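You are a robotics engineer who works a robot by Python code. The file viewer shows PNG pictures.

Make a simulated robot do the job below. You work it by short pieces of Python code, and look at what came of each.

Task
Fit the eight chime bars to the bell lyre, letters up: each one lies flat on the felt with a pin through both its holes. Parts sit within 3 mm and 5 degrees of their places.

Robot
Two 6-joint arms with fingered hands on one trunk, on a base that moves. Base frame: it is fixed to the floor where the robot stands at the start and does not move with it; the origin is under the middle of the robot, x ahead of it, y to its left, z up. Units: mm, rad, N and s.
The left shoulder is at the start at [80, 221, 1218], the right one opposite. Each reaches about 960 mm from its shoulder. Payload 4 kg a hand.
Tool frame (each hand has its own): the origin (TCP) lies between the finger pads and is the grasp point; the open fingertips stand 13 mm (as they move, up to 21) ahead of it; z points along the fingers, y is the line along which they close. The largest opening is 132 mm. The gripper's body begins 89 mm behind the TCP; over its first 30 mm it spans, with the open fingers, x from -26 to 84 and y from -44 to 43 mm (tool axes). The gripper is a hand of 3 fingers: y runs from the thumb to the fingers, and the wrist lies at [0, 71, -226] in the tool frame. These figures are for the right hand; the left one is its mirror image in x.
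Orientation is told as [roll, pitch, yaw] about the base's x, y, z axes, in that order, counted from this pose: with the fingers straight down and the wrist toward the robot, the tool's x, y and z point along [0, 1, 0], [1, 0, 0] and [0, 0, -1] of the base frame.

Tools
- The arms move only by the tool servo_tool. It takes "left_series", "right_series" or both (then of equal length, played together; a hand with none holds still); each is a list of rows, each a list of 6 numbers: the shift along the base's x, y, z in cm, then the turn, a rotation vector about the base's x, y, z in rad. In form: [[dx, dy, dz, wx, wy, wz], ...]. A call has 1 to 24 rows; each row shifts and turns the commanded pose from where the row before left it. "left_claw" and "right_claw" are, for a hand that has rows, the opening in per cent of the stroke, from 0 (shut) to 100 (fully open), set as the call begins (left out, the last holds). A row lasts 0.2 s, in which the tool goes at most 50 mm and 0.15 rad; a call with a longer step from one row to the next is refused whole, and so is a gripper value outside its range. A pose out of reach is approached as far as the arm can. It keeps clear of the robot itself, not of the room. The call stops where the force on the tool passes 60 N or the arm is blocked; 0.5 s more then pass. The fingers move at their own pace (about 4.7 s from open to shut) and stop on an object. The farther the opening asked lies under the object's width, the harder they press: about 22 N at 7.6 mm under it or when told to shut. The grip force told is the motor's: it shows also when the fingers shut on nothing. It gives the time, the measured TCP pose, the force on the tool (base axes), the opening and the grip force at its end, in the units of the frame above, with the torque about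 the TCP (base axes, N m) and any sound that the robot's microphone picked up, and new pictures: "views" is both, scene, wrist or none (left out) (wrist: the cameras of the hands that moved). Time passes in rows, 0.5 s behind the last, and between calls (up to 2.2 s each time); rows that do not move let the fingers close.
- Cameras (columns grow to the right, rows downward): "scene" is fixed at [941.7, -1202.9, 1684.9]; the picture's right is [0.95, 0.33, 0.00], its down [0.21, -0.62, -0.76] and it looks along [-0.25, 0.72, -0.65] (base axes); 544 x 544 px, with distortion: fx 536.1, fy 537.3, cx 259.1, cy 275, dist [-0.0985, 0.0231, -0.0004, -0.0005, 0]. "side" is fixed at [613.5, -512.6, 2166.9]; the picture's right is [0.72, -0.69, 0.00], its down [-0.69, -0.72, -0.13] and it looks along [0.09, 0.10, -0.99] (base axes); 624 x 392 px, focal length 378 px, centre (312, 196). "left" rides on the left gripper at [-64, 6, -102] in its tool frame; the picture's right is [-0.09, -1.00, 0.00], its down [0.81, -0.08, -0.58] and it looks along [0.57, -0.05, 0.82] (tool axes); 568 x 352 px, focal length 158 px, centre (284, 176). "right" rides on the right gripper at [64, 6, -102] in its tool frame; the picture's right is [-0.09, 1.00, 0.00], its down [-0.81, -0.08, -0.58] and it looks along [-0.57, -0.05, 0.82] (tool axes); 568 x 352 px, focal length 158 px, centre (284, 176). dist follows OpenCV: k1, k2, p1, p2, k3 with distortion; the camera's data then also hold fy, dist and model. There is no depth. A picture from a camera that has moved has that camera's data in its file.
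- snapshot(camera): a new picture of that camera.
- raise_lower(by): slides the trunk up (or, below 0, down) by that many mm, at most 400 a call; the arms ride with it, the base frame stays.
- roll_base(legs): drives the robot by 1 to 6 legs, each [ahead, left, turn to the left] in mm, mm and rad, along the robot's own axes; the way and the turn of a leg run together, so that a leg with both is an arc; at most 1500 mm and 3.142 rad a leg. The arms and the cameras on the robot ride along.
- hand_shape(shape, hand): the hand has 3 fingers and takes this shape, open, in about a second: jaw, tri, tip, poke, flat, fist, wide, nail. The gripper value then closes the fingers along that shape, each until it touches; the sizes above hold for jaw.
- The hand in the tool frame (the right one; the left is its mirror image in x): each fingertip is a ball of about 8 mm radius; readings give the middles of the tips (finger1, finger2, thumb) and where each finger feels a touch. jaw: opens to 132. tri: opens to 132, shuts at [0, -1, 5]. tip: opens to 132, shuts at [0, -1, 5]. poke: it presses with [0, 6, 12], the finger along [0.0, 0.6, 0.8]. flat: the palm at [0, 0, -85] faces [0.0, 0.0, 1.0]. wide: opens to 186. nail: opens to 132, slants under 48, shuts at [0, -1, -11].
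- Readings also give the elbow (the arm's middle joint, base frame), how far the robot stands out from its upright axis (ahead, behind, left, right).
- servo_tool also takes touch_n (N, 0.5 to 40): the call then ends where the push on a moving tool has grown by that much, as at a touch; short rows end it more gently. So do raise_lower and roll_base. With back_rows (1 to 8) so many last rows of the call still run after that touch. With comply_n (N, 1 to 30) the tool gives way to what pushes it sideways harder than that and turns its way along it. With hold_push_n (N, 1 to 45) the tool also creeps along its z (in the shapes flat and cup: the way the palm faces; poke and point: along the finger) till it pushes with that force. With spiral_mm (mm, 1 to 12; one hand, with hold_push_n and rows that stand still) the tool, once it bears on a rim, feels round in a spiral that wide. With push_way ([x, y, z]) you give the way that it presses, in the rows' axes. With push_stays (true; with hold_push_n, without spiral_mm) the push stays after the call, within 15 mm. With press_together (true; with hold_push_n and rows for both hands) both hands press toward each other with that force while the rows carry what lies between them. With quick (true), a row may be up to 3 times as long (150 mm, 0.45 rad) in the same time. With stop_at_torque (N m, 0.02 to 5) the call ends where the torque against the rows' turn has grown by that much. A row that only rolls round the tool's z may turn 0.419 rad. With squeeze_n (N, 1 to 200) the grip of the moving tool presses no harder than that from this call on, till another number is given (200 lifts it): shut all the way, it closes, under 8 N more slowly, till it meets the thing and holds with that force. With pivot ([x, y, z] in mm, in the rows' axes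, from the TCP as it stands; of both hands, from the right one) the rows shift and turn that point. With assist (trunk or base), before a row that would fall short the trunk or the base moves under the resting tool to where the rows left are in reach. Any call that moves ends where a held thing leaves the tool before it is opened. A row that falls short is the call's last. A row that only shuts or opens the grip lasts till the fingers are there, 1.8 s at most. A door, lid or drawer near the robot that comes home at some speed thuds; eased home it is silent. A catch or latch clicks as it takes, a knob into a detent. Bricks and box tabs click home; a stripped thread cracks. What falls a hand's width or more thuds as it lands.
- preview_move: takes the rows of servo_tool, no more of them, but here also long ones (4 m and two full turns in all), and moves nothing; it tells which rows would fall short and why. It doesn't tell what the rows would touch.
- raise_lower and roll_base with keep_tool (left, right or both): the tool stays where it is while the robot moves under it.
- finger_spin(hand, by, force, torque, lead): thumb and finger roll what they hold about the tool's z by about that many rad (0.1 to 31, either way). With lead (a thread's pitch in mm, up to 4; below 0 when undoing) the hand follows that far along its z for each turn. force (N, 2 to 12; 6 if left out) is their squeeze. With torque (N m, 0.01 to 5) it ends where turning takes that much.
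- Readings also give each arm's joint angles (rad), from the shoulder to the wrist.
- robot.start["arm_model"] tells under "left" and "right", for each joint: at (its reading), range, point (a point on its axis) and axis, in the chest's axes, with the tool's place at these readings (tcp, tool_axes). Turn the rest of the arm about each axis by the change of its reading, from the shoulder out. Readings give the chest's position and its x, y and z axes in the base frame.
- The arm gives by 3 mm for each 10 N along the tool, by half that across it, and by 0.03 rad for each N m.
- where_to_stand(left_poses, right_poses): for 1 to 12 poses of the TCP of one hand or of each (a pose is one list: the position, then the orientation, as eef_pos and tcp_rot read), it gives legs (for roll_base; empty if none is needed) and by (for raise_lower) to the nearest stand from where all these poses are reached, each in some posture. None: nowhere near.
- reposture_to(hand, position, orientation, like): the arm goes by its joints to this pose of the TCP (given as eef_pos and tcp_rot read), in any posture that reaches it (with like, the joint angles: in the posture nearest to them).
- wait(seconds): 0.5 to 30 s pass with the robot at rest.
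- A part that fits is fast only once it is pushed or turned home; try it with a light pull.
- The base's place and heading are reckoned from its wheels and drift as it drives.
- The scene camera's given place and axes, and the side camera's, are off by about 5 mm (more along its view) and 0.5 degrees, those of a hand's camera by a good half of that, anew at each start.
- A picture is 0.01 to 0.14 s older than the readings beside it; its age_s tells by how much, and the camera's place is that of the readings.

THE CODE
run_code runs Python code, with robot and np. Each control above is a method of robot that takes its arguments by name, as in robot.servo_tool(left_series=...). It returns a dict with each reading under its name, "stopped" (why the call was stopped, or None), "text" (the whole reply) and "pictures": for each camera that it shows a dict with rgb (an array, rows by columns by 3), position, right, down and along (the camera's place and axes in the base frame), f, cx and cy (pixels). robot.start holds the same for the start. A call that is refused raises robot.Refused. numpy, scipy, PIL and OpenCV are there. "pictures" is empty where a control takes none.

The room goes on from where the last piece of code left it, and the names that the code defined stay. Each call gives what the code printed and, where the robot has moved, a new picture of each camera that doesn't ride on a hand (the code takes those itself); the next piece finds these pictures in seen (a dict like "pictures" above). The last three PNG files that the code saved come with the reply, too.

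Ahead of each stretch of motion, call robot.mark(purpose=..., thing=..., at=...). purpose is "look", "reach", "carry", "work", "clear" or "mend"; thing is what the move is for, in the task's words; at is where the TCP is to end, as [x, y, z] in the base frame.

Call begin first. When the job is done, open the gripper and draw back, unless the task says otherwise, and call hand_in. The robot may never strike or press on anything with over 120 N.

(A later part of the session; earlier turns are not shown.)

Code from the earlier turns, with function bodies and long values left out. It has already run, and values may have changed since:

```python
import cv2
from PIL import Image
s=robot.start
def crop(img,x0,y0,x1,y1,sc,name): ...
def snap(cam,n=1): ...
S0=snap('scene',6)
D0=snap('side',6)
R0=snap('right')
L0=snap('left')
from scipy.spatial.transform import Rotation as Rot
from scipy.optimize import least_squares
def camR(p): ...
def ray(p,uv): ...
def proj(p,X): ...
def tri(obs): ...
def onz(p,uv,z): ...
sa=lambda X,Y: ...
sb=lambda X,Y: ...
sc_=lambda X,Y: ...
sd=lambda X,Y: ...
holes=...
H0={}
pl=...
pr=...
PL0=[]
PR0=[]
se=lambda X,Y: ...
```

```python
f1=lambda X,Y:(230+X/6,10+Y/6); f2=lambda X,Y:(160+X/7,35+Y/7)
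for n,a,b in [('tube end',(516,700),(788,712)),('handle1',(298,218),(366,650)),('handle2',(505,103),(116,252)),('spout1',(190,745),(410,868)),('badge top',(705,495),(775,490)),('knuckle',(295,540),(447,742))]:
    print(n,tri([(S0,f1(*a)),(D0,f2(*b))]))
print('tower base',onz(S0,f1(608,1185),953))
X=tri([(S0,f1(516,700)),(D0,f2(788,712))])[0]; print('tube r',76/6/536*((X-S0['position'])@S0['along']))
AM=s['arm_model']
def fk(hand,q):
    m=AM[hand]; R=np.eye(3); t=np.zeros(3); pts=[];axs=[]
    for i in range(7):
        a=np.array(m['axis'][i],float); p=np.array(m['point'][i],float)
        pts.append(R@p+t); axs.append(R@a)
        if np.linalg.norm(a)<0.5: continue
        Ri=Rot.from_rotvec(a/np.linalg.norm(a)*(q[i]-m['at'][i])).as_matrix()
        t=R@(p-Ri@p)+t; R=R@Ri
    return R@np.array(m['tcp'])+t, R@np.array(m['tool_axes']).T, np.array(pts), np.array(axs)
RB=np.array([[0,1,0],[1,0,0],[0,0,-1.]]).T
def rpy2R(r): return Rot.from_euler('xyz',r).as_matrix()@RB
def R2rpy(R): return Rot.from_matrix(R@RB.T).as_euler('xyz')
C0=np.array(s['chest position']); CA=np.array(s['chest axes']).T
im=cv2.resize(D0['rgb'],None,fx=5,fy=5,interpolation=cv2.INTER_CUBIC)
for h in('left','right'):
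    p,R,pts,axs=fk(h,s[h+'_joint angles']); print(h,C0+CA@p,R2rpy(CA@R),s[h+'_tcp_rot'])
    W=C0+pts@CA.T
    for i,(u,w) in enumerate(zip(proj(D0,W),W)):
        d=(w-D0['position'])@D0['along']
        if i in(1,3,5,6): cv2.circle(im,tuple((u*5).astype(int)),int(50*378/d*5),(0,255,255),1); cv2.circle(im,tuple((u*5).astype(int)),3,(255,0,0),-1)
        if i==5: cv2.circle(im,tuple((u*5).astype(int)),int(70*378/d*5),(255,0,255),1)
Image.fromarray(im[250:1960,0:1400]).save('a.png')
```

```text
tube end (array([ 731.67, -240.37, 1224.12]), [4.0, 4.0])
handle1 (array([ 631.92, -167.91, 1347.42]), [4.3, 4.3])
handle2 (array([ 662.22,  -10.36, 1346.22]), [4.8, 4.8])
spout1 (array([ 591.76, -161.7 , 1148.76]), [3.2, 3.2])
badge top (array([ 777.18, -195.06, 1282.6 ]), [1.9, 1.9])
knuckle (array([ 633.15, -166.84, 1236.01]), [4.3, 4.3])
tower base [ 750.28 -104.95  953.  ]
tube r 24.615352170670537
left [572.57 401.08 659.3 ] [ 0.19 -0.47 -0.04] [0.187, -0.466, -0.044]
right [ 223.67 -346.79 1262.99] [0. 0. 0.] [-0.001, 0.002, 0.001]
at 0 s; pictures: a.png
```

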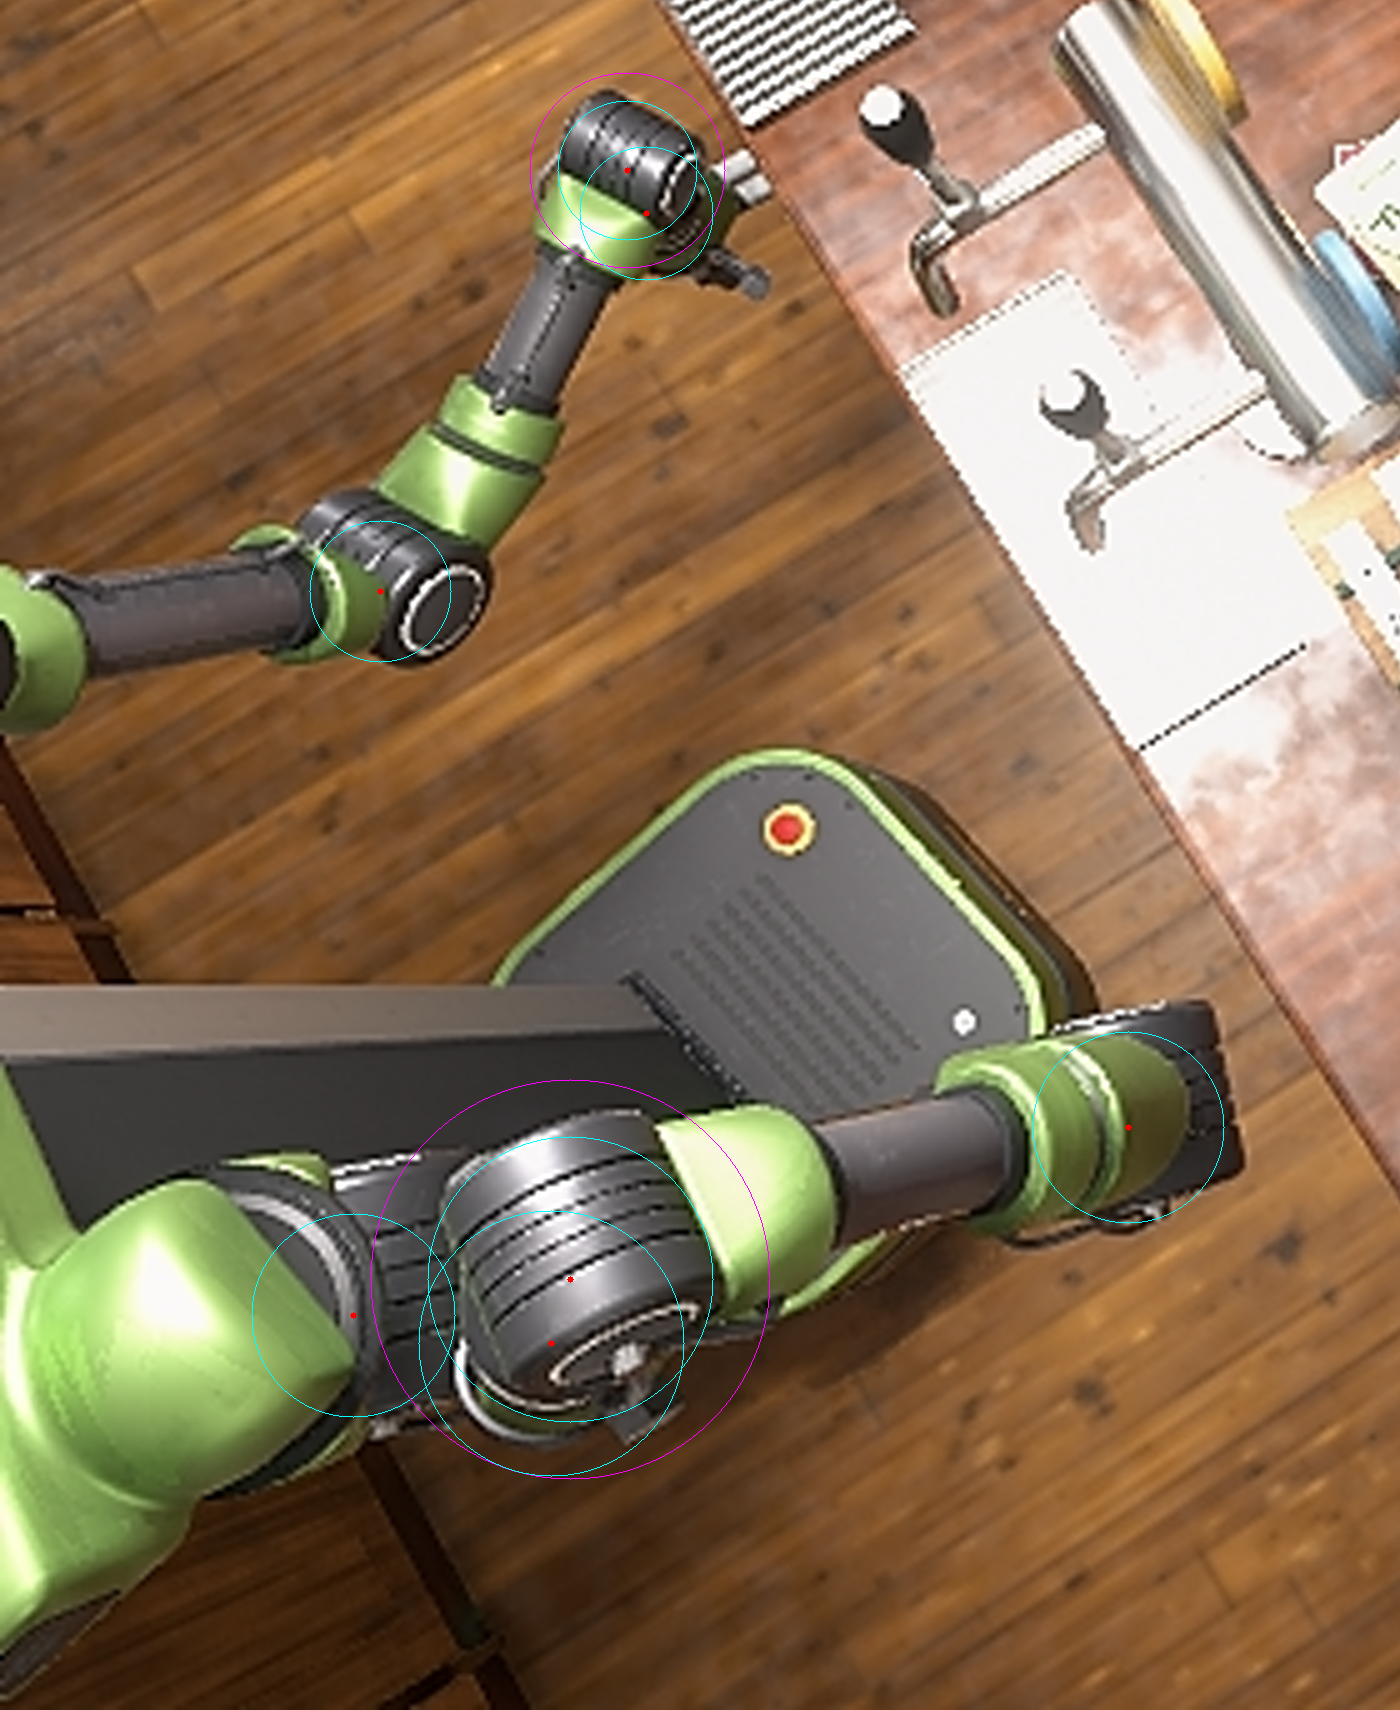

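```python
th=np.radians(-11.2); U=np.array([np.cos(th),np.sin(th),0]); V=np.array([-np.sin(th),np.cos(th),0]); Z=np.array([0,0,1.])
uvz=lambda u,v,z:u*U+v*V+z*Z
touv=lambda X:np.array([X@U,X@V,X[2]])
for uv in [(62,615),(0,492)]: print('back cabinet floor',touv(onz(D0,se(*uv),0)))
print('shelf floor (right cam)',[touv(onz(R0,(x/2,y/2),0)).round(0) for x,y in[(672,50),(612,340)]])
print('red box',touv(onz(D0,se(1058,942),1200)),touv(onz(D0,se(1190,853),1200)))
# obstacle cloud
def cylpts(a,b,r,n=8):
    a=np.array(a,float);b=np.array(b,float);L=np.linalg.norm(b-a);d=(b-a)/L
    e=np.cross(d,[0.3,0.5,0.8]);e/=np.linalg.norm(e);g=np.cross(d,e);P=[]
    for t in np.linspace(0,L,max(2,int(L/n)+1)):
        for p in np.linspace(0,2*np.pi,max(8,int(2*np.pi*r/n)),endpoint=False): P.append(a+d*t+r*(np.cos(p)*e+np.sin(p)*g))
    for c in(a,b):
        P.append(c)
        for p in np.linspace(0,2*np.pi,8,endpoint=False): P.append(c+r/2*(np.cos(p)*e+np.sin(p)*g))
    return np.array(P)
OB=np.vstack([cylpts(uvz(764,-93,1224),uvz(764,170,1224),26),cylpts(uvz(760,40,950),uvz(760,40,1224),28),cylpts(uvz(612,-42,1222),uvz(764,-42,1222),9),
 cylpts(uvz(612,-42,1145),uvz(612,-42,1222),8),cylpts(uvz(653,-42,1222),uvz(653,-42,1350),15),cylpts(uvz(790,-42,1243),uvz(804,-42,1243),41)])
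def sdcyl(P,c,ax,r,h):
    d=P-c;t=d@ax;rr=np.linalg.norm(d-np.outer(t,ax),axis=1);a=rr-r;b=abs(t)-h
    return np.minimum(np.maximum(a,b),0)+np.hypot(np.maximum(a,0),np.maximum(b,0))
def sdbox(P,lo,hi):
    q=np.maximum(np.array(lo)-P,P-np.array(hi));return np.linalg.norm(np.maximum(q,0),axis=1)+np.minimum(q.max(1),0)
def clear(q,C,A,P=OB):
    p,R,pts,axs=fk('right',q);p=C+A@p;R=A@R;pts=C+pts@A.T;axs=axs@A.T;w=pts[5]
    T=(P-p)@R
    return dict(wrist=sdcyl(P,w,axs[5],48,48).min(),fore=min(sdcyl(P,w-axs[4]*55,axs[4],47,30).min(),sdcyl(P,w-axs[4]*150,axs[4],36,70).min(),sdcyl(P,w-axs[4]*270,axs[4],50,70).min()),
      flange=sdcyl(P,w+axs[6]*85,axs[6],44,45).min(),hand=min(sdbox(T,[-28,-46,-138],[84,46,-85]).min(),sdbox(T,[-28,-60,-85],[28,60,20]).min()),elbowz=pts[3][2])
RG=np.array(AM['right']['range']); IDX=[0,1,3,4,5,6]
def ik(p,R,C,A,q0):
    pc=A.T@(p-C);Rc=A.T@R
    def f(x):
        q=np.zeros(7);q[IDX]=x;a,b,_,_=fk('right',q);return np.r_[(a-pc)/200,Rot.from_matrix(b@Rc.T).as_rotvec()]
    r=least_squares(f,np.array(q0)[IDX],method='lm');q=np.zeros(7);q[IDX]=r.x
    return q,np.linalg.norm(r.fun)*200,np.minimum(q-RG[:,0],RG[:,1]-q)[IDX].min()
def stand(u,v,hd,z):
    return uvz(u,v,z),Rot.from_euler('z',th+np.radians(hd)).as_matrix()
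def gpose(k,off=0,tilt=0,dz=0):
    h=H0[k];d=h[1]-h[0];d[2]=0;d/=np.linalg.norm(d);c=h.mean(0)+d*off;c[2]=987+dz
    R=np.array([d,np.cross(-Z,d),-Z]).T
    return c,Rot.from_rotvec(np.cross(Z,d)*np.radians(tilt)).as_matrix()@R
def ppose(i,dz=0):
    d=PL0[i]-PR0[i];d[2]=0;d/=np.linalg.norm(d);c=(PL0[i]+PR0[i])/2;c[2]=992+dz
    return c,np.array([d,np.cross(-Z,d),-Z]).T
for st in [(230,-560,80,1450),(230,-600,85,1420),(215,-560,70,1420)]:
    C,A=stand(*st);print(st,'shoulder',touv(C+A@[77,-220,0]))
    for k in 'ADCG':
        q,e,m=ik(*gpose(k),C,A,[0.8,0.6,0,1.0,0.6,1.0,-2.2]);print(k,q,round(e,1),round(m,2),{a:round(b) for a,b in clear(q,C,A).items()})
    for i in(0,7):
        q,e,m=ik(*ppose(i),C,A,q);print(i,q,round(e,1),round(m,2),round(clear(q,C,A)['elbowz']))
```

```text
back cabinet floor [-669.12  502.      0.  ]
back cabinet floor [-662.3  832.4    0. ]
shelf floor (right cam) [array([586.,   3.,   0.]), array([  596., -1092.,     0.])]
red box [ 761.   -790.63 1200.  ] [ 917.44 -792.46 1200.  ]
(230, -560, 80, 1450) shoulder [ 460.03 -522.37 1450.  ]
A [ 0.31  0.2   0.    1.83 -0.61 -1.65 -2.23] 0.0 0.35 {'wrist': 16, 'fore': 80, 'flange': 29, 'hand': 75, 'elbowz': 1091}
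D [ 0.4   0.28  0.    1.74 -0.57 -1.58 -2.28] 0.0 0.43 {'wrist': -1, 'fore': 68, 'flange': 3, 'hand': 74, 'elbowz': 1100}
C [ 0.49  0.42  0.    1.53 -0.62 -1.59 -2.15] 0.0 0.42 {'wrist': -32, 'fore': 18, 'flange': 29, 'hand': 82, 'elbowz': 1123}
G [ 0.77  0.96  0.    0.56 -0.47 -0.98 -2.37] 0.0 0.53 {'wrist': 138, 'fore': 116, 'flange': 206, 'hand': 241, 'elbowz': 1266}
0 [ 1.02  0.3   0.    1.71 -0.79 -2.08 -1.67] 0.0 -0.08 1104
7 [ 1.56  0.29  0.    1.73 -0.68 -1.75 -2.06] 0.0 0.26 1102
(230, -600, 85, 1420) shoulder [ 455.87 -542.47 1420.  ]
A [ 0.39  0.28  0.    1.82 -0.62 -1.71 -2.26] 0.0 0.3 {'wrist': 15, 'fore': 78, 'flange': 29, 'hand': 75, 'elbowz': 1071}
D [ 0.48  0.35  0.    1.72 -0.58 -1.64 -2.3 ] 0.0 0.37 {'wrist': -1, 'fore': 66, 'flange': 3, 'hand': 74, 'elbowz': 1082}
C [ 0.56  0.49  0.    1.5  -0.62 -1.63 -2.17] 0.0 0.37 {'wrist': -32, 'fore': 18, 'flange': 29, 'hand': 82, 'elbowz': 1108}
G [ 0.84  1.05  0.    0.47 -0.48 -0.99 -2.34] 0.0 0.44 {'wrist': 138, 'fore': 120, 'flange': 206, 'hand': 241, 'elbowz': 1267}
0 [ 1.08  0.36  0.    1.72 -0.82 -2.15 -1.7 ] 0.0 -0.14 1083
7 [ 1.61  0.33  0.    1.78 -0.71 -1.84 -2.09] 0.0 0.17 1077
(215, -560, 70, 1420) shoulder [ 448.07 -562.89 1420.  ]
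A [ 0.12  0.34  0.    1.74 -0.62 -1.69 -2.24] 0.0 0.32 {'wrist': 16, 'fore': 79, 'flange': 29, 'hand': 75, 'elbowz': 1079}
D [ 0.2   0.4   0.    1.63 -0.58 -1.62 -2.28] 0.0 0.39 {'wrist': -1, 'fore': 67, 'flange': 3, 'hand': 74, 'elbowz': 1091}
C [ 0.28  0.54  0.    1.41 -0.63 -1.61 -2.14] 0.0 0.4 {'wrist': -32, 'fore': 19, 'flange': 29, 'hand': 82, 'elbowz': 1120}
G [ 0.56  1.18  0.    0.21 -0.54 -0.85 -2.23] 8.3 0.18 {'wrist': 131, 'fore': 118, 'flange': 200, 'hand': 235, 'elbowz': 1312}
0 [ 0.78  0.4   0.    1.66 -0.81 -2.16 -1.66] 0.0 -0.15 1090
7 [ 1.3   0.34  0.    1.75 -0.72 -1.86 -2.05] 0.0 0.15 1079
at 0 s; pictures: none, as the robot has not moved
```

```python
res=[]
for u,hd in[(265,90),(255,85)]:
  for v in(-440,-480,-520,-560):
    for z in(1490,1520,1550,1580):
        C,A=stand(u,v,hd,z);ms=[]
        for P in [gpose('G'),gpose('A',0,3,60),gpose('C',0,15,60),ppose(0,50),ppose(7,50)]:
            q,e,m=ik(*P,C,A,[0.8,0.5,0,1.3,-0.6,-1.5,-2.1]);ms.append(round(m if e<0.5 else -1,2))
        res.append((min(ms),u,hd,v,z,ms))
for r in sorted(res,reverse=True)[:10]:print(r)
C,A=stand(260,-500,88,1540)
for k in 'ADCBE':
  for t in(0,4,8,12,15,18):
    out=[]
    for dz in(0,30,60):
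        q,e,m=ik(*gpose(k,3,t,dz),C,A,[0.8,0.5,0,1.3,-0.6,-1.5,-2.1]);c=clear(q,C,A);out.append([round(c[a]) for a in('wrist','fore','flange','hand')])
    print(k,t,out)
```

```text
(np.float64(0.08), 255, 85, -520, 1580, [np.float64(0.32), np.float64(0.54), np.float64(0.74), np.float64(0.13), np.float64(0.08)])
(np.float64(0.07), 255, 85, -520, 1550, [np.float64(0.61), np.float64(0.47), np.float64(0.66), np.float64(0.07), np.float64(0.08)])
(np.float64(0.03), 265, 90, -560, 1550, [np.float64(0.51), np.float64(0.46), np.float64(0.65), np.float64(0.04), np.float64(0.03)])
(np.float64(0.01), 255, 85, -520, 1520, [np.float64(0.57), np.float64(0.39), np.float64(0.58), np.float64(0.01), np.float64(0.08)])
(np.float64(0.0), 255, 85, -480, 1580, [np.float64(0.59), np.float64(0.56), np.float64(0.72), np.float64(0.18), np.float64(0.0)])
(np.float64(0.0), 255, 85, -480, 1550, [np.float64(0.52), np.float64(0.49), np.float64(0.65), np.float64(0.12), np.float64(0.0)])
(np.float64(0.0), 255, 85, -480, 1520, [np.float64(0.47), np.float64(0.42), np.float64(0.59), np.float64(0.06), np.float64(0.0)])
(np.float64(-0.0), 255, 85, -480, 1490, [np.float64(0.43), np.float64(0.34), np.float64(0.52), np.float64(-0.0), np.float64(0.0)])
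(np.float64(-0.02), 265, 90, -560, 1520, [np.float64(0.62), np.float64(0.38), np.float64(0.57), np.float64(-0.02), np.float64(0.03)])
(np.float64(-0.04), 255, 85, -560, 1520, [np.float64(0.52), np.float64(0.38), np.float64(0.58), np.float64(-0.04), np.float64(0.17)])
A 0 [[21, 85, 30, 76], [17, 81, 17, 47], [17, 75, 7, 24]]
A 4 [[35, 99, 39, 77], [33, 95, 26, 51], [32, 90, 17, 32]]
A 8 [[50, 114, 49, 81], [48, 109, 36, 56], [48, 105, 26, 41]]
A 12 [[65, 128, 60, 86], [63, 123, 46, 64], [64, 119, 36, 50]]
A 15 [[76, 138, 68, 90], [75, 134, 54, 70], [75, 130, 42, 57]]
A 18 [[88, 149, 75, 96], [86, 144, 61, 76], [86, 141, 49, 64]]
D 0 [[1, 72, 6, 75], [-1, 63, -1, 46], [6, 53, -1, 20]]
D 4 [[13, 86, 18, 76], [9, 74, 12, 48], [13, 65, 10, 28]]
D 8 [[24, 97, 31, 79], [18, 86, 24, 53], [22, 78, 20, 36]]
D 12 [[35, 108, 44, 83], [29, 98, 36, 60], [33, 91, 31, 46]]
D 15 [[43, 116, 53, 88], [39, 107, 45, 66], [42, 101, 38, 53]]
D 18 [[52, 124, 63, 93], [49, 117, 53, 72], [52, 110, 46, 60]]
C 0 [[-30, 16, 30, 82], [-30, 7, 9, 56], [-19, 5, -6, 32]]
C 4 [[-21, 28, 33, 80], [-19, 22, 10, 54], [-10, 20, 1, 32]]
C 8 [[-9, 42, 32, 81], [-9, 36, 14, 55], [-1, 35, 11, 34]]
C 12 [[1, 56, 36, 82], [2, 51, 24, 58], [8, 49, 23, 39]]
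C 15 [[12, 67, 43, 85], [12, 62, 33, 61], [16, 60, 33, 44]]
C 18 [[23, 78, 51, 88], [23, 73, 43, 66], [25, 70, 42, 50]]
B 0 [[-4, 18, 58, 104], [-2, 18, 42, 82], [10, 18, 33, 65]]
B 4 [[7, 33, 63, 107], [13, 32, 48, 86], [23, 32, 40, 70]]
B 8 [[23, 47, 69, 109], [28, 46, 57, 90], [37, 46, 49, 75]]
B 12 [[38, 61, 75, 113], [43, 60, 64, 94], [50, 60, 60, 81]]
B 15 [[50, 72, 81, 116], [54, 71, 71, 98], [60, 70, 68, 85]]
B 18 [[62, 83, 87, 119], [65, 81, 78, 102], [69, 81, 75, 90]]
E 0 [[19, 35, 92, 132], [19, 33, 80, 115], [29, 34, 72, 104]]
E 4 [[29, 46, 96, 134], [32, 45, 84, 118], [42, 46, 77, 106]]
E 8 [[42, 57, 100, 137], [46, 56, 89, 121], [55, 59, 83, 109]]
E 12 [[56, 69, 107, 141], [60, 68, 96, 125], [68, 72, 89, 114]]
E 15 [[67, 79, 112, 145], [71, 77, 101, 129], [78, 80, 95, 117]]
E 18 [[78, 89, 117, 148], [82, 87, 107, 133], [87, 89, 101, 122]]
at 0 s; pictures: none, as the robot has not moved
```

```python
X=tri([(S0,(60,452)),(D0,se(1190,853))]);print('red box corner',touv(X[0]),X[1])
res=[]
for u,hd in[(255,80),(246,75),(238,70),(232,65)]:
  for v in(-460,-490,-520,-550):
    for z in(1550,1580):
        C,A=stand(u,v,hd,z);ms=[]
        for P in [gpose('G'),gpose('A',0,3,60),ppose(0,50),ppose(7,50)]:
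            q,e,m=ik(*P,C,A,[0.8,0.5,0,1.3,-0.6,-1.5,-2.1]);ms.append(float(round(m if e<0.5 else -1,2)))
        res.append((min(ms),u,hd,v,z,ms))
for r in sorted(res,reverse=True)[:10]:print(r)
def tilted(P,t):
    p,R=P; return p,Rot.from_rotvec(np.cross(Z,R[:,0])*np.radians(t)).as_matrix()@R
C,A=stand(238,-500,70,1570)
for i,t in[(0,0),(0,18),(1,10),(2,4),(6,9)]:
    print(i,t,[ik(*tilted(ppose(i,dz),t),C,A,[0.8,0.5,0,1.3,-0.6,-1.5,-2.1])[0] for dz in(0,40)])
def arc(u,v,hd):
    dth=th+np.radians(hd);D=uvz(u,v,0)[:2]-[2.7,0.9]
    way=Rot.from_euler('z',-dth/2).as_matrix()[:2,:2]@D/np.sinc(dth/2/np.pi);return way,dth
way,dth=arc(238,-500,70);print(way,dth)
for t in np.linspace(0,1,6):
    Rz=Rot.from_euler('z',dth*t).as_matrix();b=Rot.from_euler('z',dth*t/2).as_matrix()@np.r_[way*t,0]*np.sinc(dth*t/2/np.pi)
    e=b+Rz@np.array(s['right_elbow']);print(round(t,1),touv(b),'R elbow',touv(e),np.linalg.norm(OB-e,axis=1).min().round(),'L tip',touv(b+Rz@[640,399,691]))
```

```text
red box corner [ 885.67 -824.28 1218.71] [47.4, 47.4]
(0.16, 246, 75, -460, 1580, [0.49, 0.56, 0.16, 0.22])
(0.14, 255, 80, -490, 1580, [0.5, 0.54, 0.14, 0.14])
(0.09, 246, 75, -460, 1550, [0.58, 0.48, 0.09, 0.22])
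(0.08, 255, 80, -460, 1580, [0.58, 0.56, 0.18, 0.08])
(0.08, 255, 80, -460, 1550, [0.52, 0.49, 0.12, 0.08])
(0.08, 255, 80, -490, 1550, [0.6, 0.47, 0.08, 0.14])
(0.08, 238, 70, -460, 1550, [0.5, 0.48, 0.08, 0.35])
(0.06, 246, 75, -490, 1550, [0.51, 0.47, 0.06, 0.28])
(0.04, 255, 80, -520, 1550, [0.51, 0.46, 0.04, 0.21])
(-1.0, 255, 80, -520, 1580, [-1.0, 0.53, 0.1, 0.21])
0 0 [array([ 0.88,  0.2 ,  0.  ,  1.5 , -0.7 , -1.83, -1.46]), array([ 0.88,  0.21,  0.  ,  1.61, -0.73, -1.92, -1.54])]
0 18 [array([ 0.84,  0.02,  0.  ,  1.69, -0.76, -1.63, -1.24]), array([ 0.84,  0.03,  0.  ,  1.8 , -0.76, -1.72, -1.32])]
1 10 [array([ 0.94,  0.07,  0.  ,  1.65, -0.72, -1.68, -1.41]), array([ 0.94,  0.08,  0.  ,  1.75, -0.73, -1.77, -1.49])]
2 4 [array([ 1.03,  0.13,  0.  ,  1.59, -0.71, -1.71, -1.54]), array([ 1.03,  0.14,  0.  ,  1.7 , -0.72, -1.79, -1.61])]
6 9 [array([ 1.38,  0.1 ,  0.  ,  1.62, -0.65, -1.42, -1.75]), array([ 1.38,  0.11,  0.  ,  1.73, -0.64, -1.51, -1.82])]
[-154.15 -558.15] 1.0262536001726656
0.0 [0. 0. 0.] R elbow [ 477.39 -323.84 1167.5 ] 304.0 L tip [550.31 515.71 691.  ]
0.2 [   3.31 -115.56    0.  ] R elbow [ 536.69 -335.3  1167.5 ] 295.0 L tip [436.96 501.49 691.  ]
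0.4 [  30.1  -228.02    0.  ] R elbow [ 597.07 -334.44 1167.5 ] 284.0 L tip [328.89 464.46 691.  ]
0.6 [  79.25 -332.65    0.  ] R elbow [ 656.01 -321.29 1167.5 ] 248.0 L tip [230.64 406.19 691.  ]
0.8 [ 148.7  -425.08    0.  ] R elbow [ 711.04 -296.4  1167.5 ] 210.0 L tip [146.32 329.11 691.  ]
1.0 [ 235.53 -501.41    0.  ] R elbow [ 759.83 -260.82 1167.5 ] 171.0 L tip [ 79.48 236.46 691.  ]
at 0 s; pictures: none, as the robot has not moved
```

```python
way,dth=arc(245,-478,70)
endp=uvz(245,-478,0)+Rot.from_euler('z',dth).as_matrix()@np.array(s['right_eef_pos'])+[0,0,325]
robot.mark(purpose='reach',thing='chime bars and bell lyre',at=endp.round().tolist())
r=robot.roll_base(legs=[[float(way[0]),float(way[1]),float(dth)]]);print(r['text'])
if not r['stopped']:
    r=robot.raise_lower(by=325);print(r['text'])
```

```text
t: 3.6
left_eef_pos: [101.7, 189.6, 657.9]
left_tcp_rot: [0.185, -0.466, 0.973]
left_force: [0.2, -0.2, 0.0]
left_moment: [-0.02, 0.02, -0.02]
left_opening: 132.1
left_gripper_force: 0.1
left_shape: jaw
left_fingertips: [[-12.7, 73.4, 5.3], [11.3, 74.4, 4.6], [-0.5, -74.9, 4.5]]
left_joint angles: [0.3, 0.255, 0.0, 1.499, -0.229, -1.923, -0.302]
left_elbow: [26.0, -196.2, 866.0]
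right_eef_pos: [556.8, -498.1, 1263.5]
right_tcp_rot: [-0.001, 0.004, 1.015]
right_force: [-0.5, 0.2, 0.1]
right_moment: [0.03, -0.02, 0.05]
right_opening: 132.0
right_gripper_force: 0.1
right_shape: jaw
right_fingertips: [[12.4, 73.8, 4.6], [-12.2, 74.0, 5.3], [-0.2, -75.1, 3.8]]
right_joint angles: [0.531, 1.34, 0.0, 2.283, 0.368, 2.005, -0.262]
right_elbow: [698.3, -380.5, 1169.6]
trunk travel left (down, up): [-470.0, 370.0]
robot x, y, heading: [141.7, -507.5, 1.016]
stands out: [654.0, 290.0, 423.0, 487.0]
chest position: [142.9, -505.5, 1217.7]
chest axes: [[0.5266, 0.8501, -0.0024], [-0.8501, 0.5266, 0.0008], [0.002, 0.0016, 1.0]]
cut short: leg 1
t: 8.1
left_eef_pos: [103.9, 190.7, 981.0]
left_tcp_rot: [0.183, -0.465, 0.973]
left_force: [-0.7, -0.4, -0.6]
left_moment: [0.01, -0.02, -0.02]
left_opening: 132.1
left_gripper_force: 0.0
left_shape: jaw
left_fingertips: [[-12.7, 73.4, 5.3], [11.3, 74.4, 4.6], [-0.5, -74.9, 4.5]]
left_joint angles: [0.3, 0.253, 0.0, 1.501, -0.229, -1.923, -0.302]
left_elbow: [28.6, -193.7, 1188.3]
right_eef_pos: [556.3, -496.9, 1588.9]
right_tcp_rot: [-0.001, 0.004, 1.015]
right_force: [0.3, 1.1, -0.1]
right_moment: [0.01, 0.0, 0.01]
right_opening: 132.0
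right_gripper_force: 0.2
right_shape: jaw
right_fingertips: [[12.4, 73.8, 4.6], [-12.2, 74.0, 5.3], [-0.2, -75.1, 3.8]]
right_joint angles: [0.531, 1.339, 0.0, 2.285, 0.368, 2.005, -0.26]
right_elbow: [701.3, -381.6, 1494.5]
trunk travel left (down, up): [-795.0, 45.0]
robot x, y, heading: [141.7, -507.5, 1.016]
stands out: [655.0, 290.0, 423.0, 486.0]
chest position: [143.4, -504.9, 1542.2]
chest axes: [[0.5265, 0.8501, -0.0026], [-0.8501, 0.5265, 0.0004], [0.0017, 0.0021, 1.0]]
at 8 s; pictures: scene, side
```

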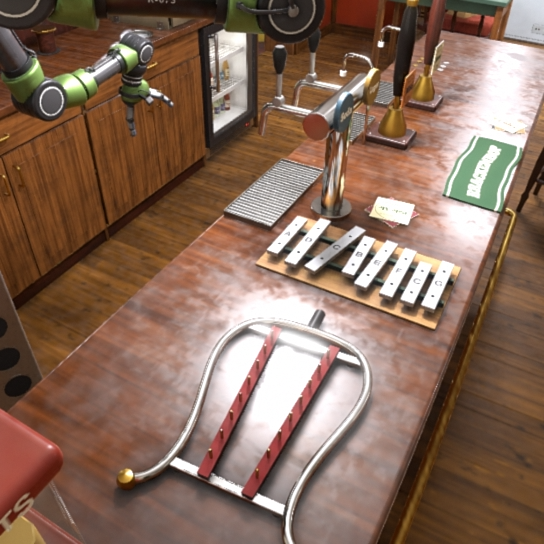

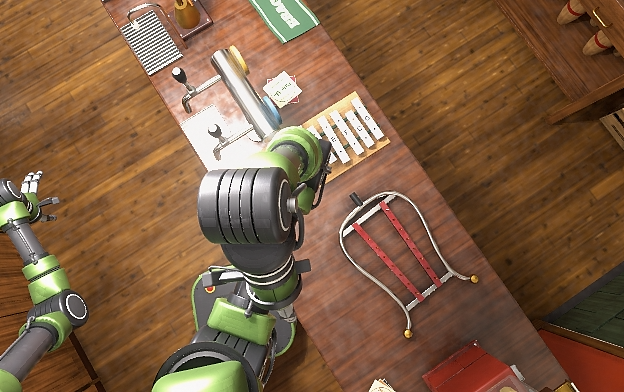

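```python
last=r
def chest(r): return np.array(r['chest position']),np.array(r['chest axes']).T
C,A=chest(last);print(touv(C))
q0=np.array(last['right_joint angles'])
Pl=ppose(6,70)
for qi in([1.2,0.25,0,1.7,-0.7,-1.8,-1.9],[1.2,0.25,0,1.7,2.44,1.8,1.24]):
    q1,e,m=ik(*Pl,C,A,qi);print(q1,e,m)
    p0=C+A@fk('right',q0)[0];d=(Pl[0]-p0)/np.linalg.norm(Pl[0]-p0)
    for t in np.linspace(0,1,9):
        q=q0+(q1-q0)*t;p=C+A@fk('right',q)[0];print('  ',touv(p),np.linalg.norm(np.cross(p-p0,d)).round(),{a:round(b) for a,b in clear(q,C,A).items()})
    for k,t in[('G',0),('c',0),('C',18),('A',4)]: print(k,ik(*gpose(k,0,t),C,A,q1))
print(Pl[0],R2rpy(Pl[1]))
Image.fromarray(snap('right')['rgb']).resize((1136,704)).save('a.png')
```

```text
[ 238.74 -467.43 1542.2 ]
[ 1.41  0.25  0.    1.73 -0.67 -1.71 -2.04] 1.771174990350562e-13 0.29897321977823466
   [ 640.63 -382.93 1588.13] 0.0 {'wrist': 468, 'fore': 223, 'flange': 454, 'hand': 340, 'elbowz': 1493}
   [ 571.48 -422.14 1649.75] 77.0 {'wrist': 440, 'fore': 226, 'flange': 465, 'hand': 416, 'elbowz': 1443}
   [ 571.41 -385.19 1764.29] 78.0 {'wrist': 418, 'fore': 222, 'flange': 462, 'hand': 470, 'elbowz': 1394}
   [ 690.1  -311.6  1850.74] 169.0 {'wrist': 407, 'fore': 229, 'flange': 462, 'hand': 486, 'elbowz': 1348}
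   [ 899.06 -272.77 1832.41] 350.0 {'wrist': 396, 'fore': 256, 'flange': 466, 'hand': 492, 'elbowz': 1306}
   [1100.52 -318.17 1683.87] 464.0 {'wrist': 386, 'fore': 291, 'flange': 447, 'hand': 470, 'elbowz': 1268}
   [1187.65 -436.97 1448.57] 426.0 {'wrist': 390, 'fore': 324, 'flange': 447, 'hand': 473, 'elbowz': 1236}
   [1114.8  -565.54 1214.32] 243.0 {'wrist': 404, 'fore': 352, 'flange': 464, 'hand': 490, 'elbowz': 1209}
   [ 926.42 -633.86 1061.96] 0.0 {'wrist': 424, 'fore': 377, 'flange': 479, 'hand': 499, 'elbowz': 1188}
G (array([ 0.64,  0.84,  0.  ,  0.53, -0.5 , -0.81, -2.33]), np.float64(3.4506250580255065e-13), np.float64(0.49308635593380157))
c (array([ 0.63,  0.62,  0.  ,  0.93, -0.44, -0.98, -2.42]), np.float64(2.6986647158527835e-13), np.float64(0.5794884224691224))
C (array([ 0.43,  0.09,  0.  ,  1.68, -0.46, -1.16, -1.98]), np.float64(4.210706676216299e-13), np.float64(0.8450757623725262))
A (array([ 0.18, -0.02,  0.  ,  1.83, -0.56, -1.39, -2.1 ]), np.float64(2.7329970404228694e-13), np.float64(0.6178713415321386))
[1.41 0.25 0.   1.73 2.47 1.71 1.1 ] 5.357089649374759e-13 0.2987189624702642
   [ 640.63 -382.93 1588.13] 0.0 {'wrist': 468, 'fore': 223, 'flange': 454, 'hand': 340, 'elbowz': 1493}
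   [ 705.51 -431.73 1582.57] 63.0 {'wrist': 441, 'fore': 226, 'flange': 456, 'hand': 375, 'elbowz': 1443}
   [ 775.31 -477.4  1569.43] 123.0 {'wrist': 421, 'fore': 222, 'flange': 448, 'hand': 419, 'elbowz': 1394}
   [ 846.32 -520.11 1537.59] 172.0 {'wrist': 414, 'fore': 229, 'flange': 450, 'hand': 441, 'elbowz': 1348}
   [ 910.3  -560.43 1479.73] 201.0 {'wrist': 414, 'fore': 256, 'flange': 447, 'hand': 461, 'elbowz': 1306}
   [ 956.66 -597.01 1394.82] 199.0 {'wrist': 397, 'fore': 291, 'flange': 445, 'hand': 467, 'elbowz': 1268}
   [ 976.24 -625.51 1288.82] 163.0 {'wrist': 395, 'fore': 324, 'flange': 452, 'hand': 477, 'elbowz': 1236}
   [ 965.08 -639.66 1173.23] 94.0 {'wrist': 407, 'fore': 352, 'flange': 464, 'hand': 492, 'elbowz': 1209}
   [ 926.42 -633.86 1061.96] 0.0 {'wrist': 424, 'fore': 377, 'flange': 479, 'hand': 499, 'elbowz': 1188}
G (array([0.64, 0.84, 0.  , 0.53, 2.65, 0.81, 0.81]), np.float64(3.073549548730691e-13), np.float64(0.2152676700536844))
c (array([0.63, 0.62, 0.  , 0.93, 2.7 , 0.98, 0.72]), np.float64(2.378663675418689e-13), np.float64(0.15774894781148996))
C (array([0.43, 0.09, 0.  , 1.68, 2.68, 1.16, 1.16]), np.float64(1.8401813319632058e-13), np.float64(0.18117732404120845))
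A (array([ 0.18, -0.02,  0.  ,  1.83,  2.58,  1.39,  1.04]), np.float64(1.1394829816296185e-13), np.float64(0.283278382981341))
[ 785.74 -801.72 1062.  ] [0.   0.   1.46]
at 8 s; pictures: a.png
```

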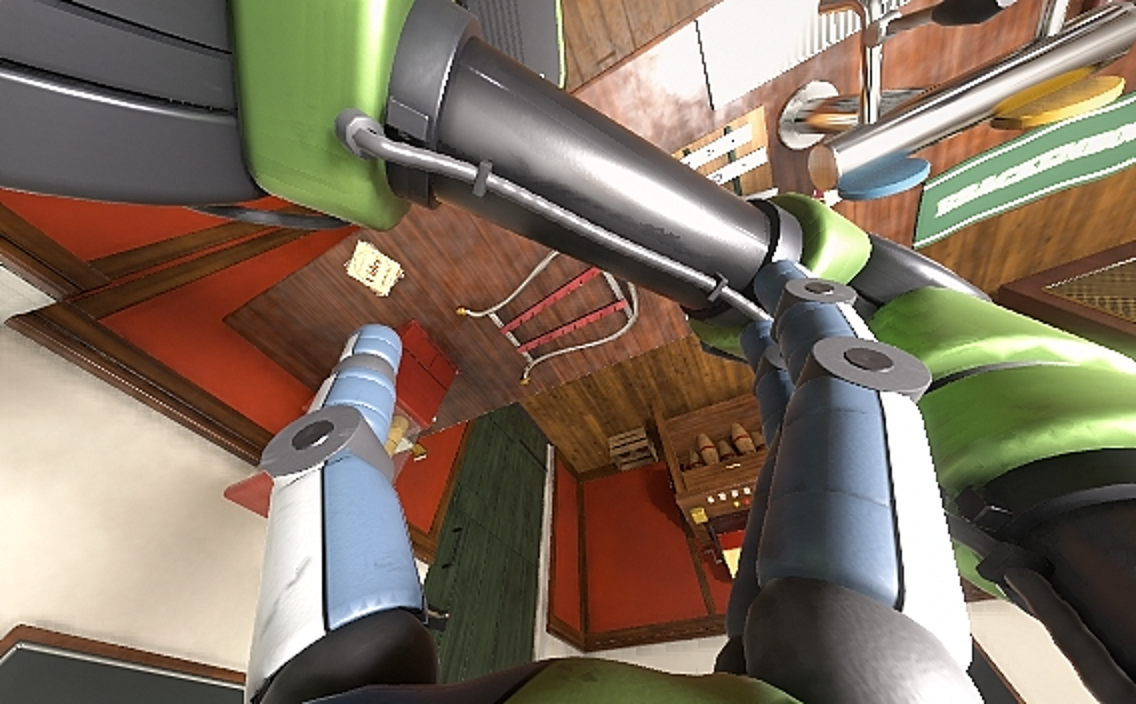

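```python
Pl=ppose(5,55)
q1,e,m=ik(*Pl,C,A,[1.2,0.25,0,1.7,2.44,1.8,1.24])
robot.mark(purpose='reach',thing='chime bar low C, by way of the lyre',at=Pl[0].round().tolist())
last=robot.reposture_to(hand='right',position=Pl[0].tolist(),orientation=R2rpy(Pl[1]).tolist(),like=q1.tolist())
def show(r):
    print({k:r[k] for k in r if k in('t','stopped') or (k.startswith('right') and k not in('right_shape',)) or not(k.startswith('left') or k in('text','pictures','stands out','chest axes','trunk travel left (down, up)','robot x, y, heading','right_shape'))})
show(last)
VIEWS={}
def view(name,n=4):
    p=snap('right',n);p['tcp']=np.array(last['right_eef_pos']);p['R']=rpy2R(last['right_tcp_rot']);p['q']=np.array(last['right_joint angles']);p['open']=last['right_opening'];VIEWS[name]=p;return p
p=view('l0');crop(p['rgb'],0,0,568,352,3,'a.png');print(p['sd'],p['position'],(p['position']-p['tcp'])@p['R'],p['R'].T@camR(p))
```

```text
{'stopped': None, 't': 11.5, 'right_eef_pos': [791.6, -765.6, 1044.9], 'right_tcp_rot': [-0.003, -0.002, 1.444], 'right_force': [0.6, 0.2, -0.3], 'right_moment': [0.01, -0.01, -0.03], 'right_opening': 132.0, 'right_gripper_force': 0.1, 'right_fingertips': [[12.4, 73.8, 4.6], [-12.2, 74.0, 5.3], [-0.2, -75.1, 3.8]], 'right_joint angles': [1.335, 0.215, 0.0, 1.726, 2.452, 1.731, 1.19], 'right_elbow': [478.5, -592.2, 1183.3], 'chest position': [144.4, -506.1, 1542.5]}
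2.0516632 [ 728.9 -751.2 1147.8] [  63.71    6.56 -103.08] [[-0.09 -0.82 -0.57]
 [ 1.   -0.08 -0.05]
 [ 0.   -0.57  0.82]]
at 12 s; pictures: scene, side, a.png
```

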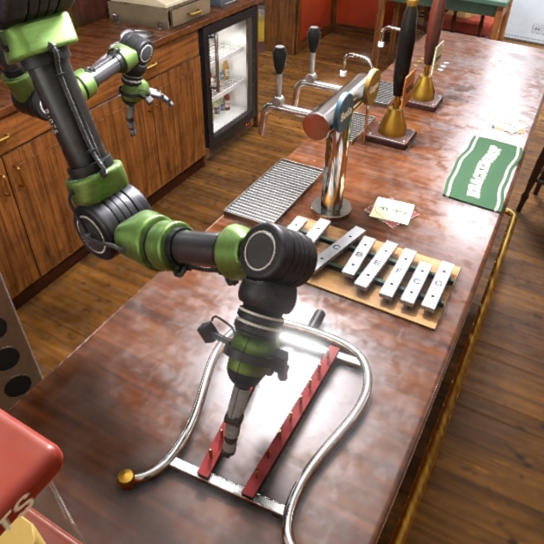

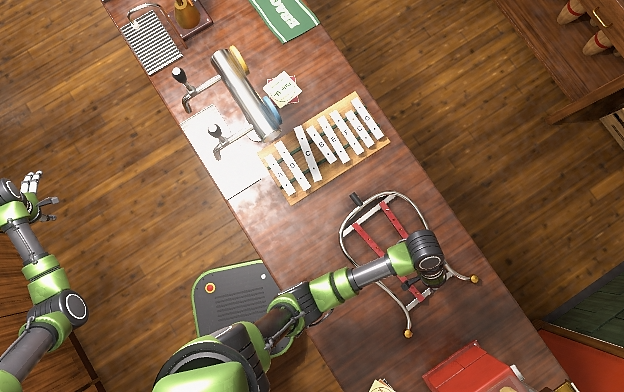

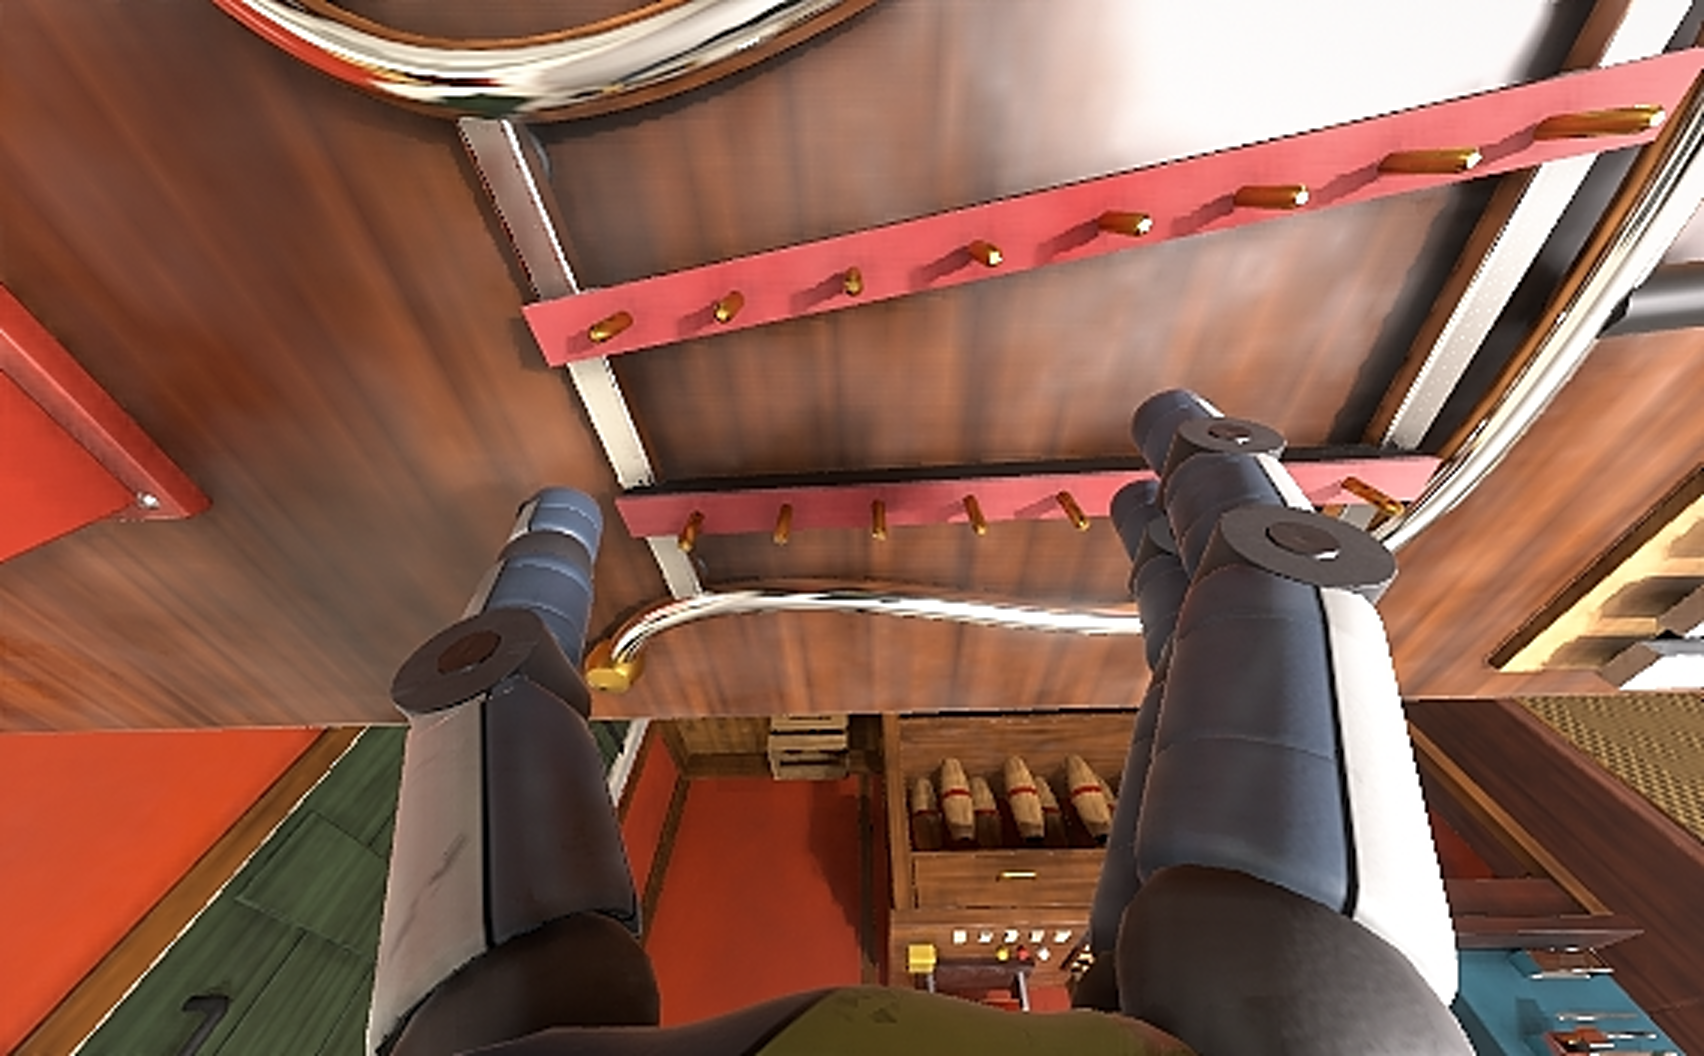

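```python
p=view('l0',8)
crop(p['rgb'],170,50,400,200,7,'a.png')
crop(p['rgb'],360,0,568,100,8,'b.png')
print(proj(p,np.array(PL0))*3,proj(p,np.array(PR0))*3)
S1=snap('scene',3);crop(S1['rgb'],150,200,350,480,5,'c.png')
```

```text
[[1538.07  145.7 ]
 [1380.84  176.39]
 [1231.49  208.35]
 [1090.57  233.24]
 [ 956.97  262.03]
 [ 831.15  288.28]
 [ 711.95  310.87]
 [ 591.23  335.05]] [[1339.92  502.19]
 [1241.27  502.46]
 [1141.99  506.21]
 [1046.67  511.33]
 [ 951.95  515.37]
 [ 856.77  521.73]
 [ 766.9   523.43]
 [ 675.83  529.52]]
at 12 s; pictures: a.png, b.png, c.png
```

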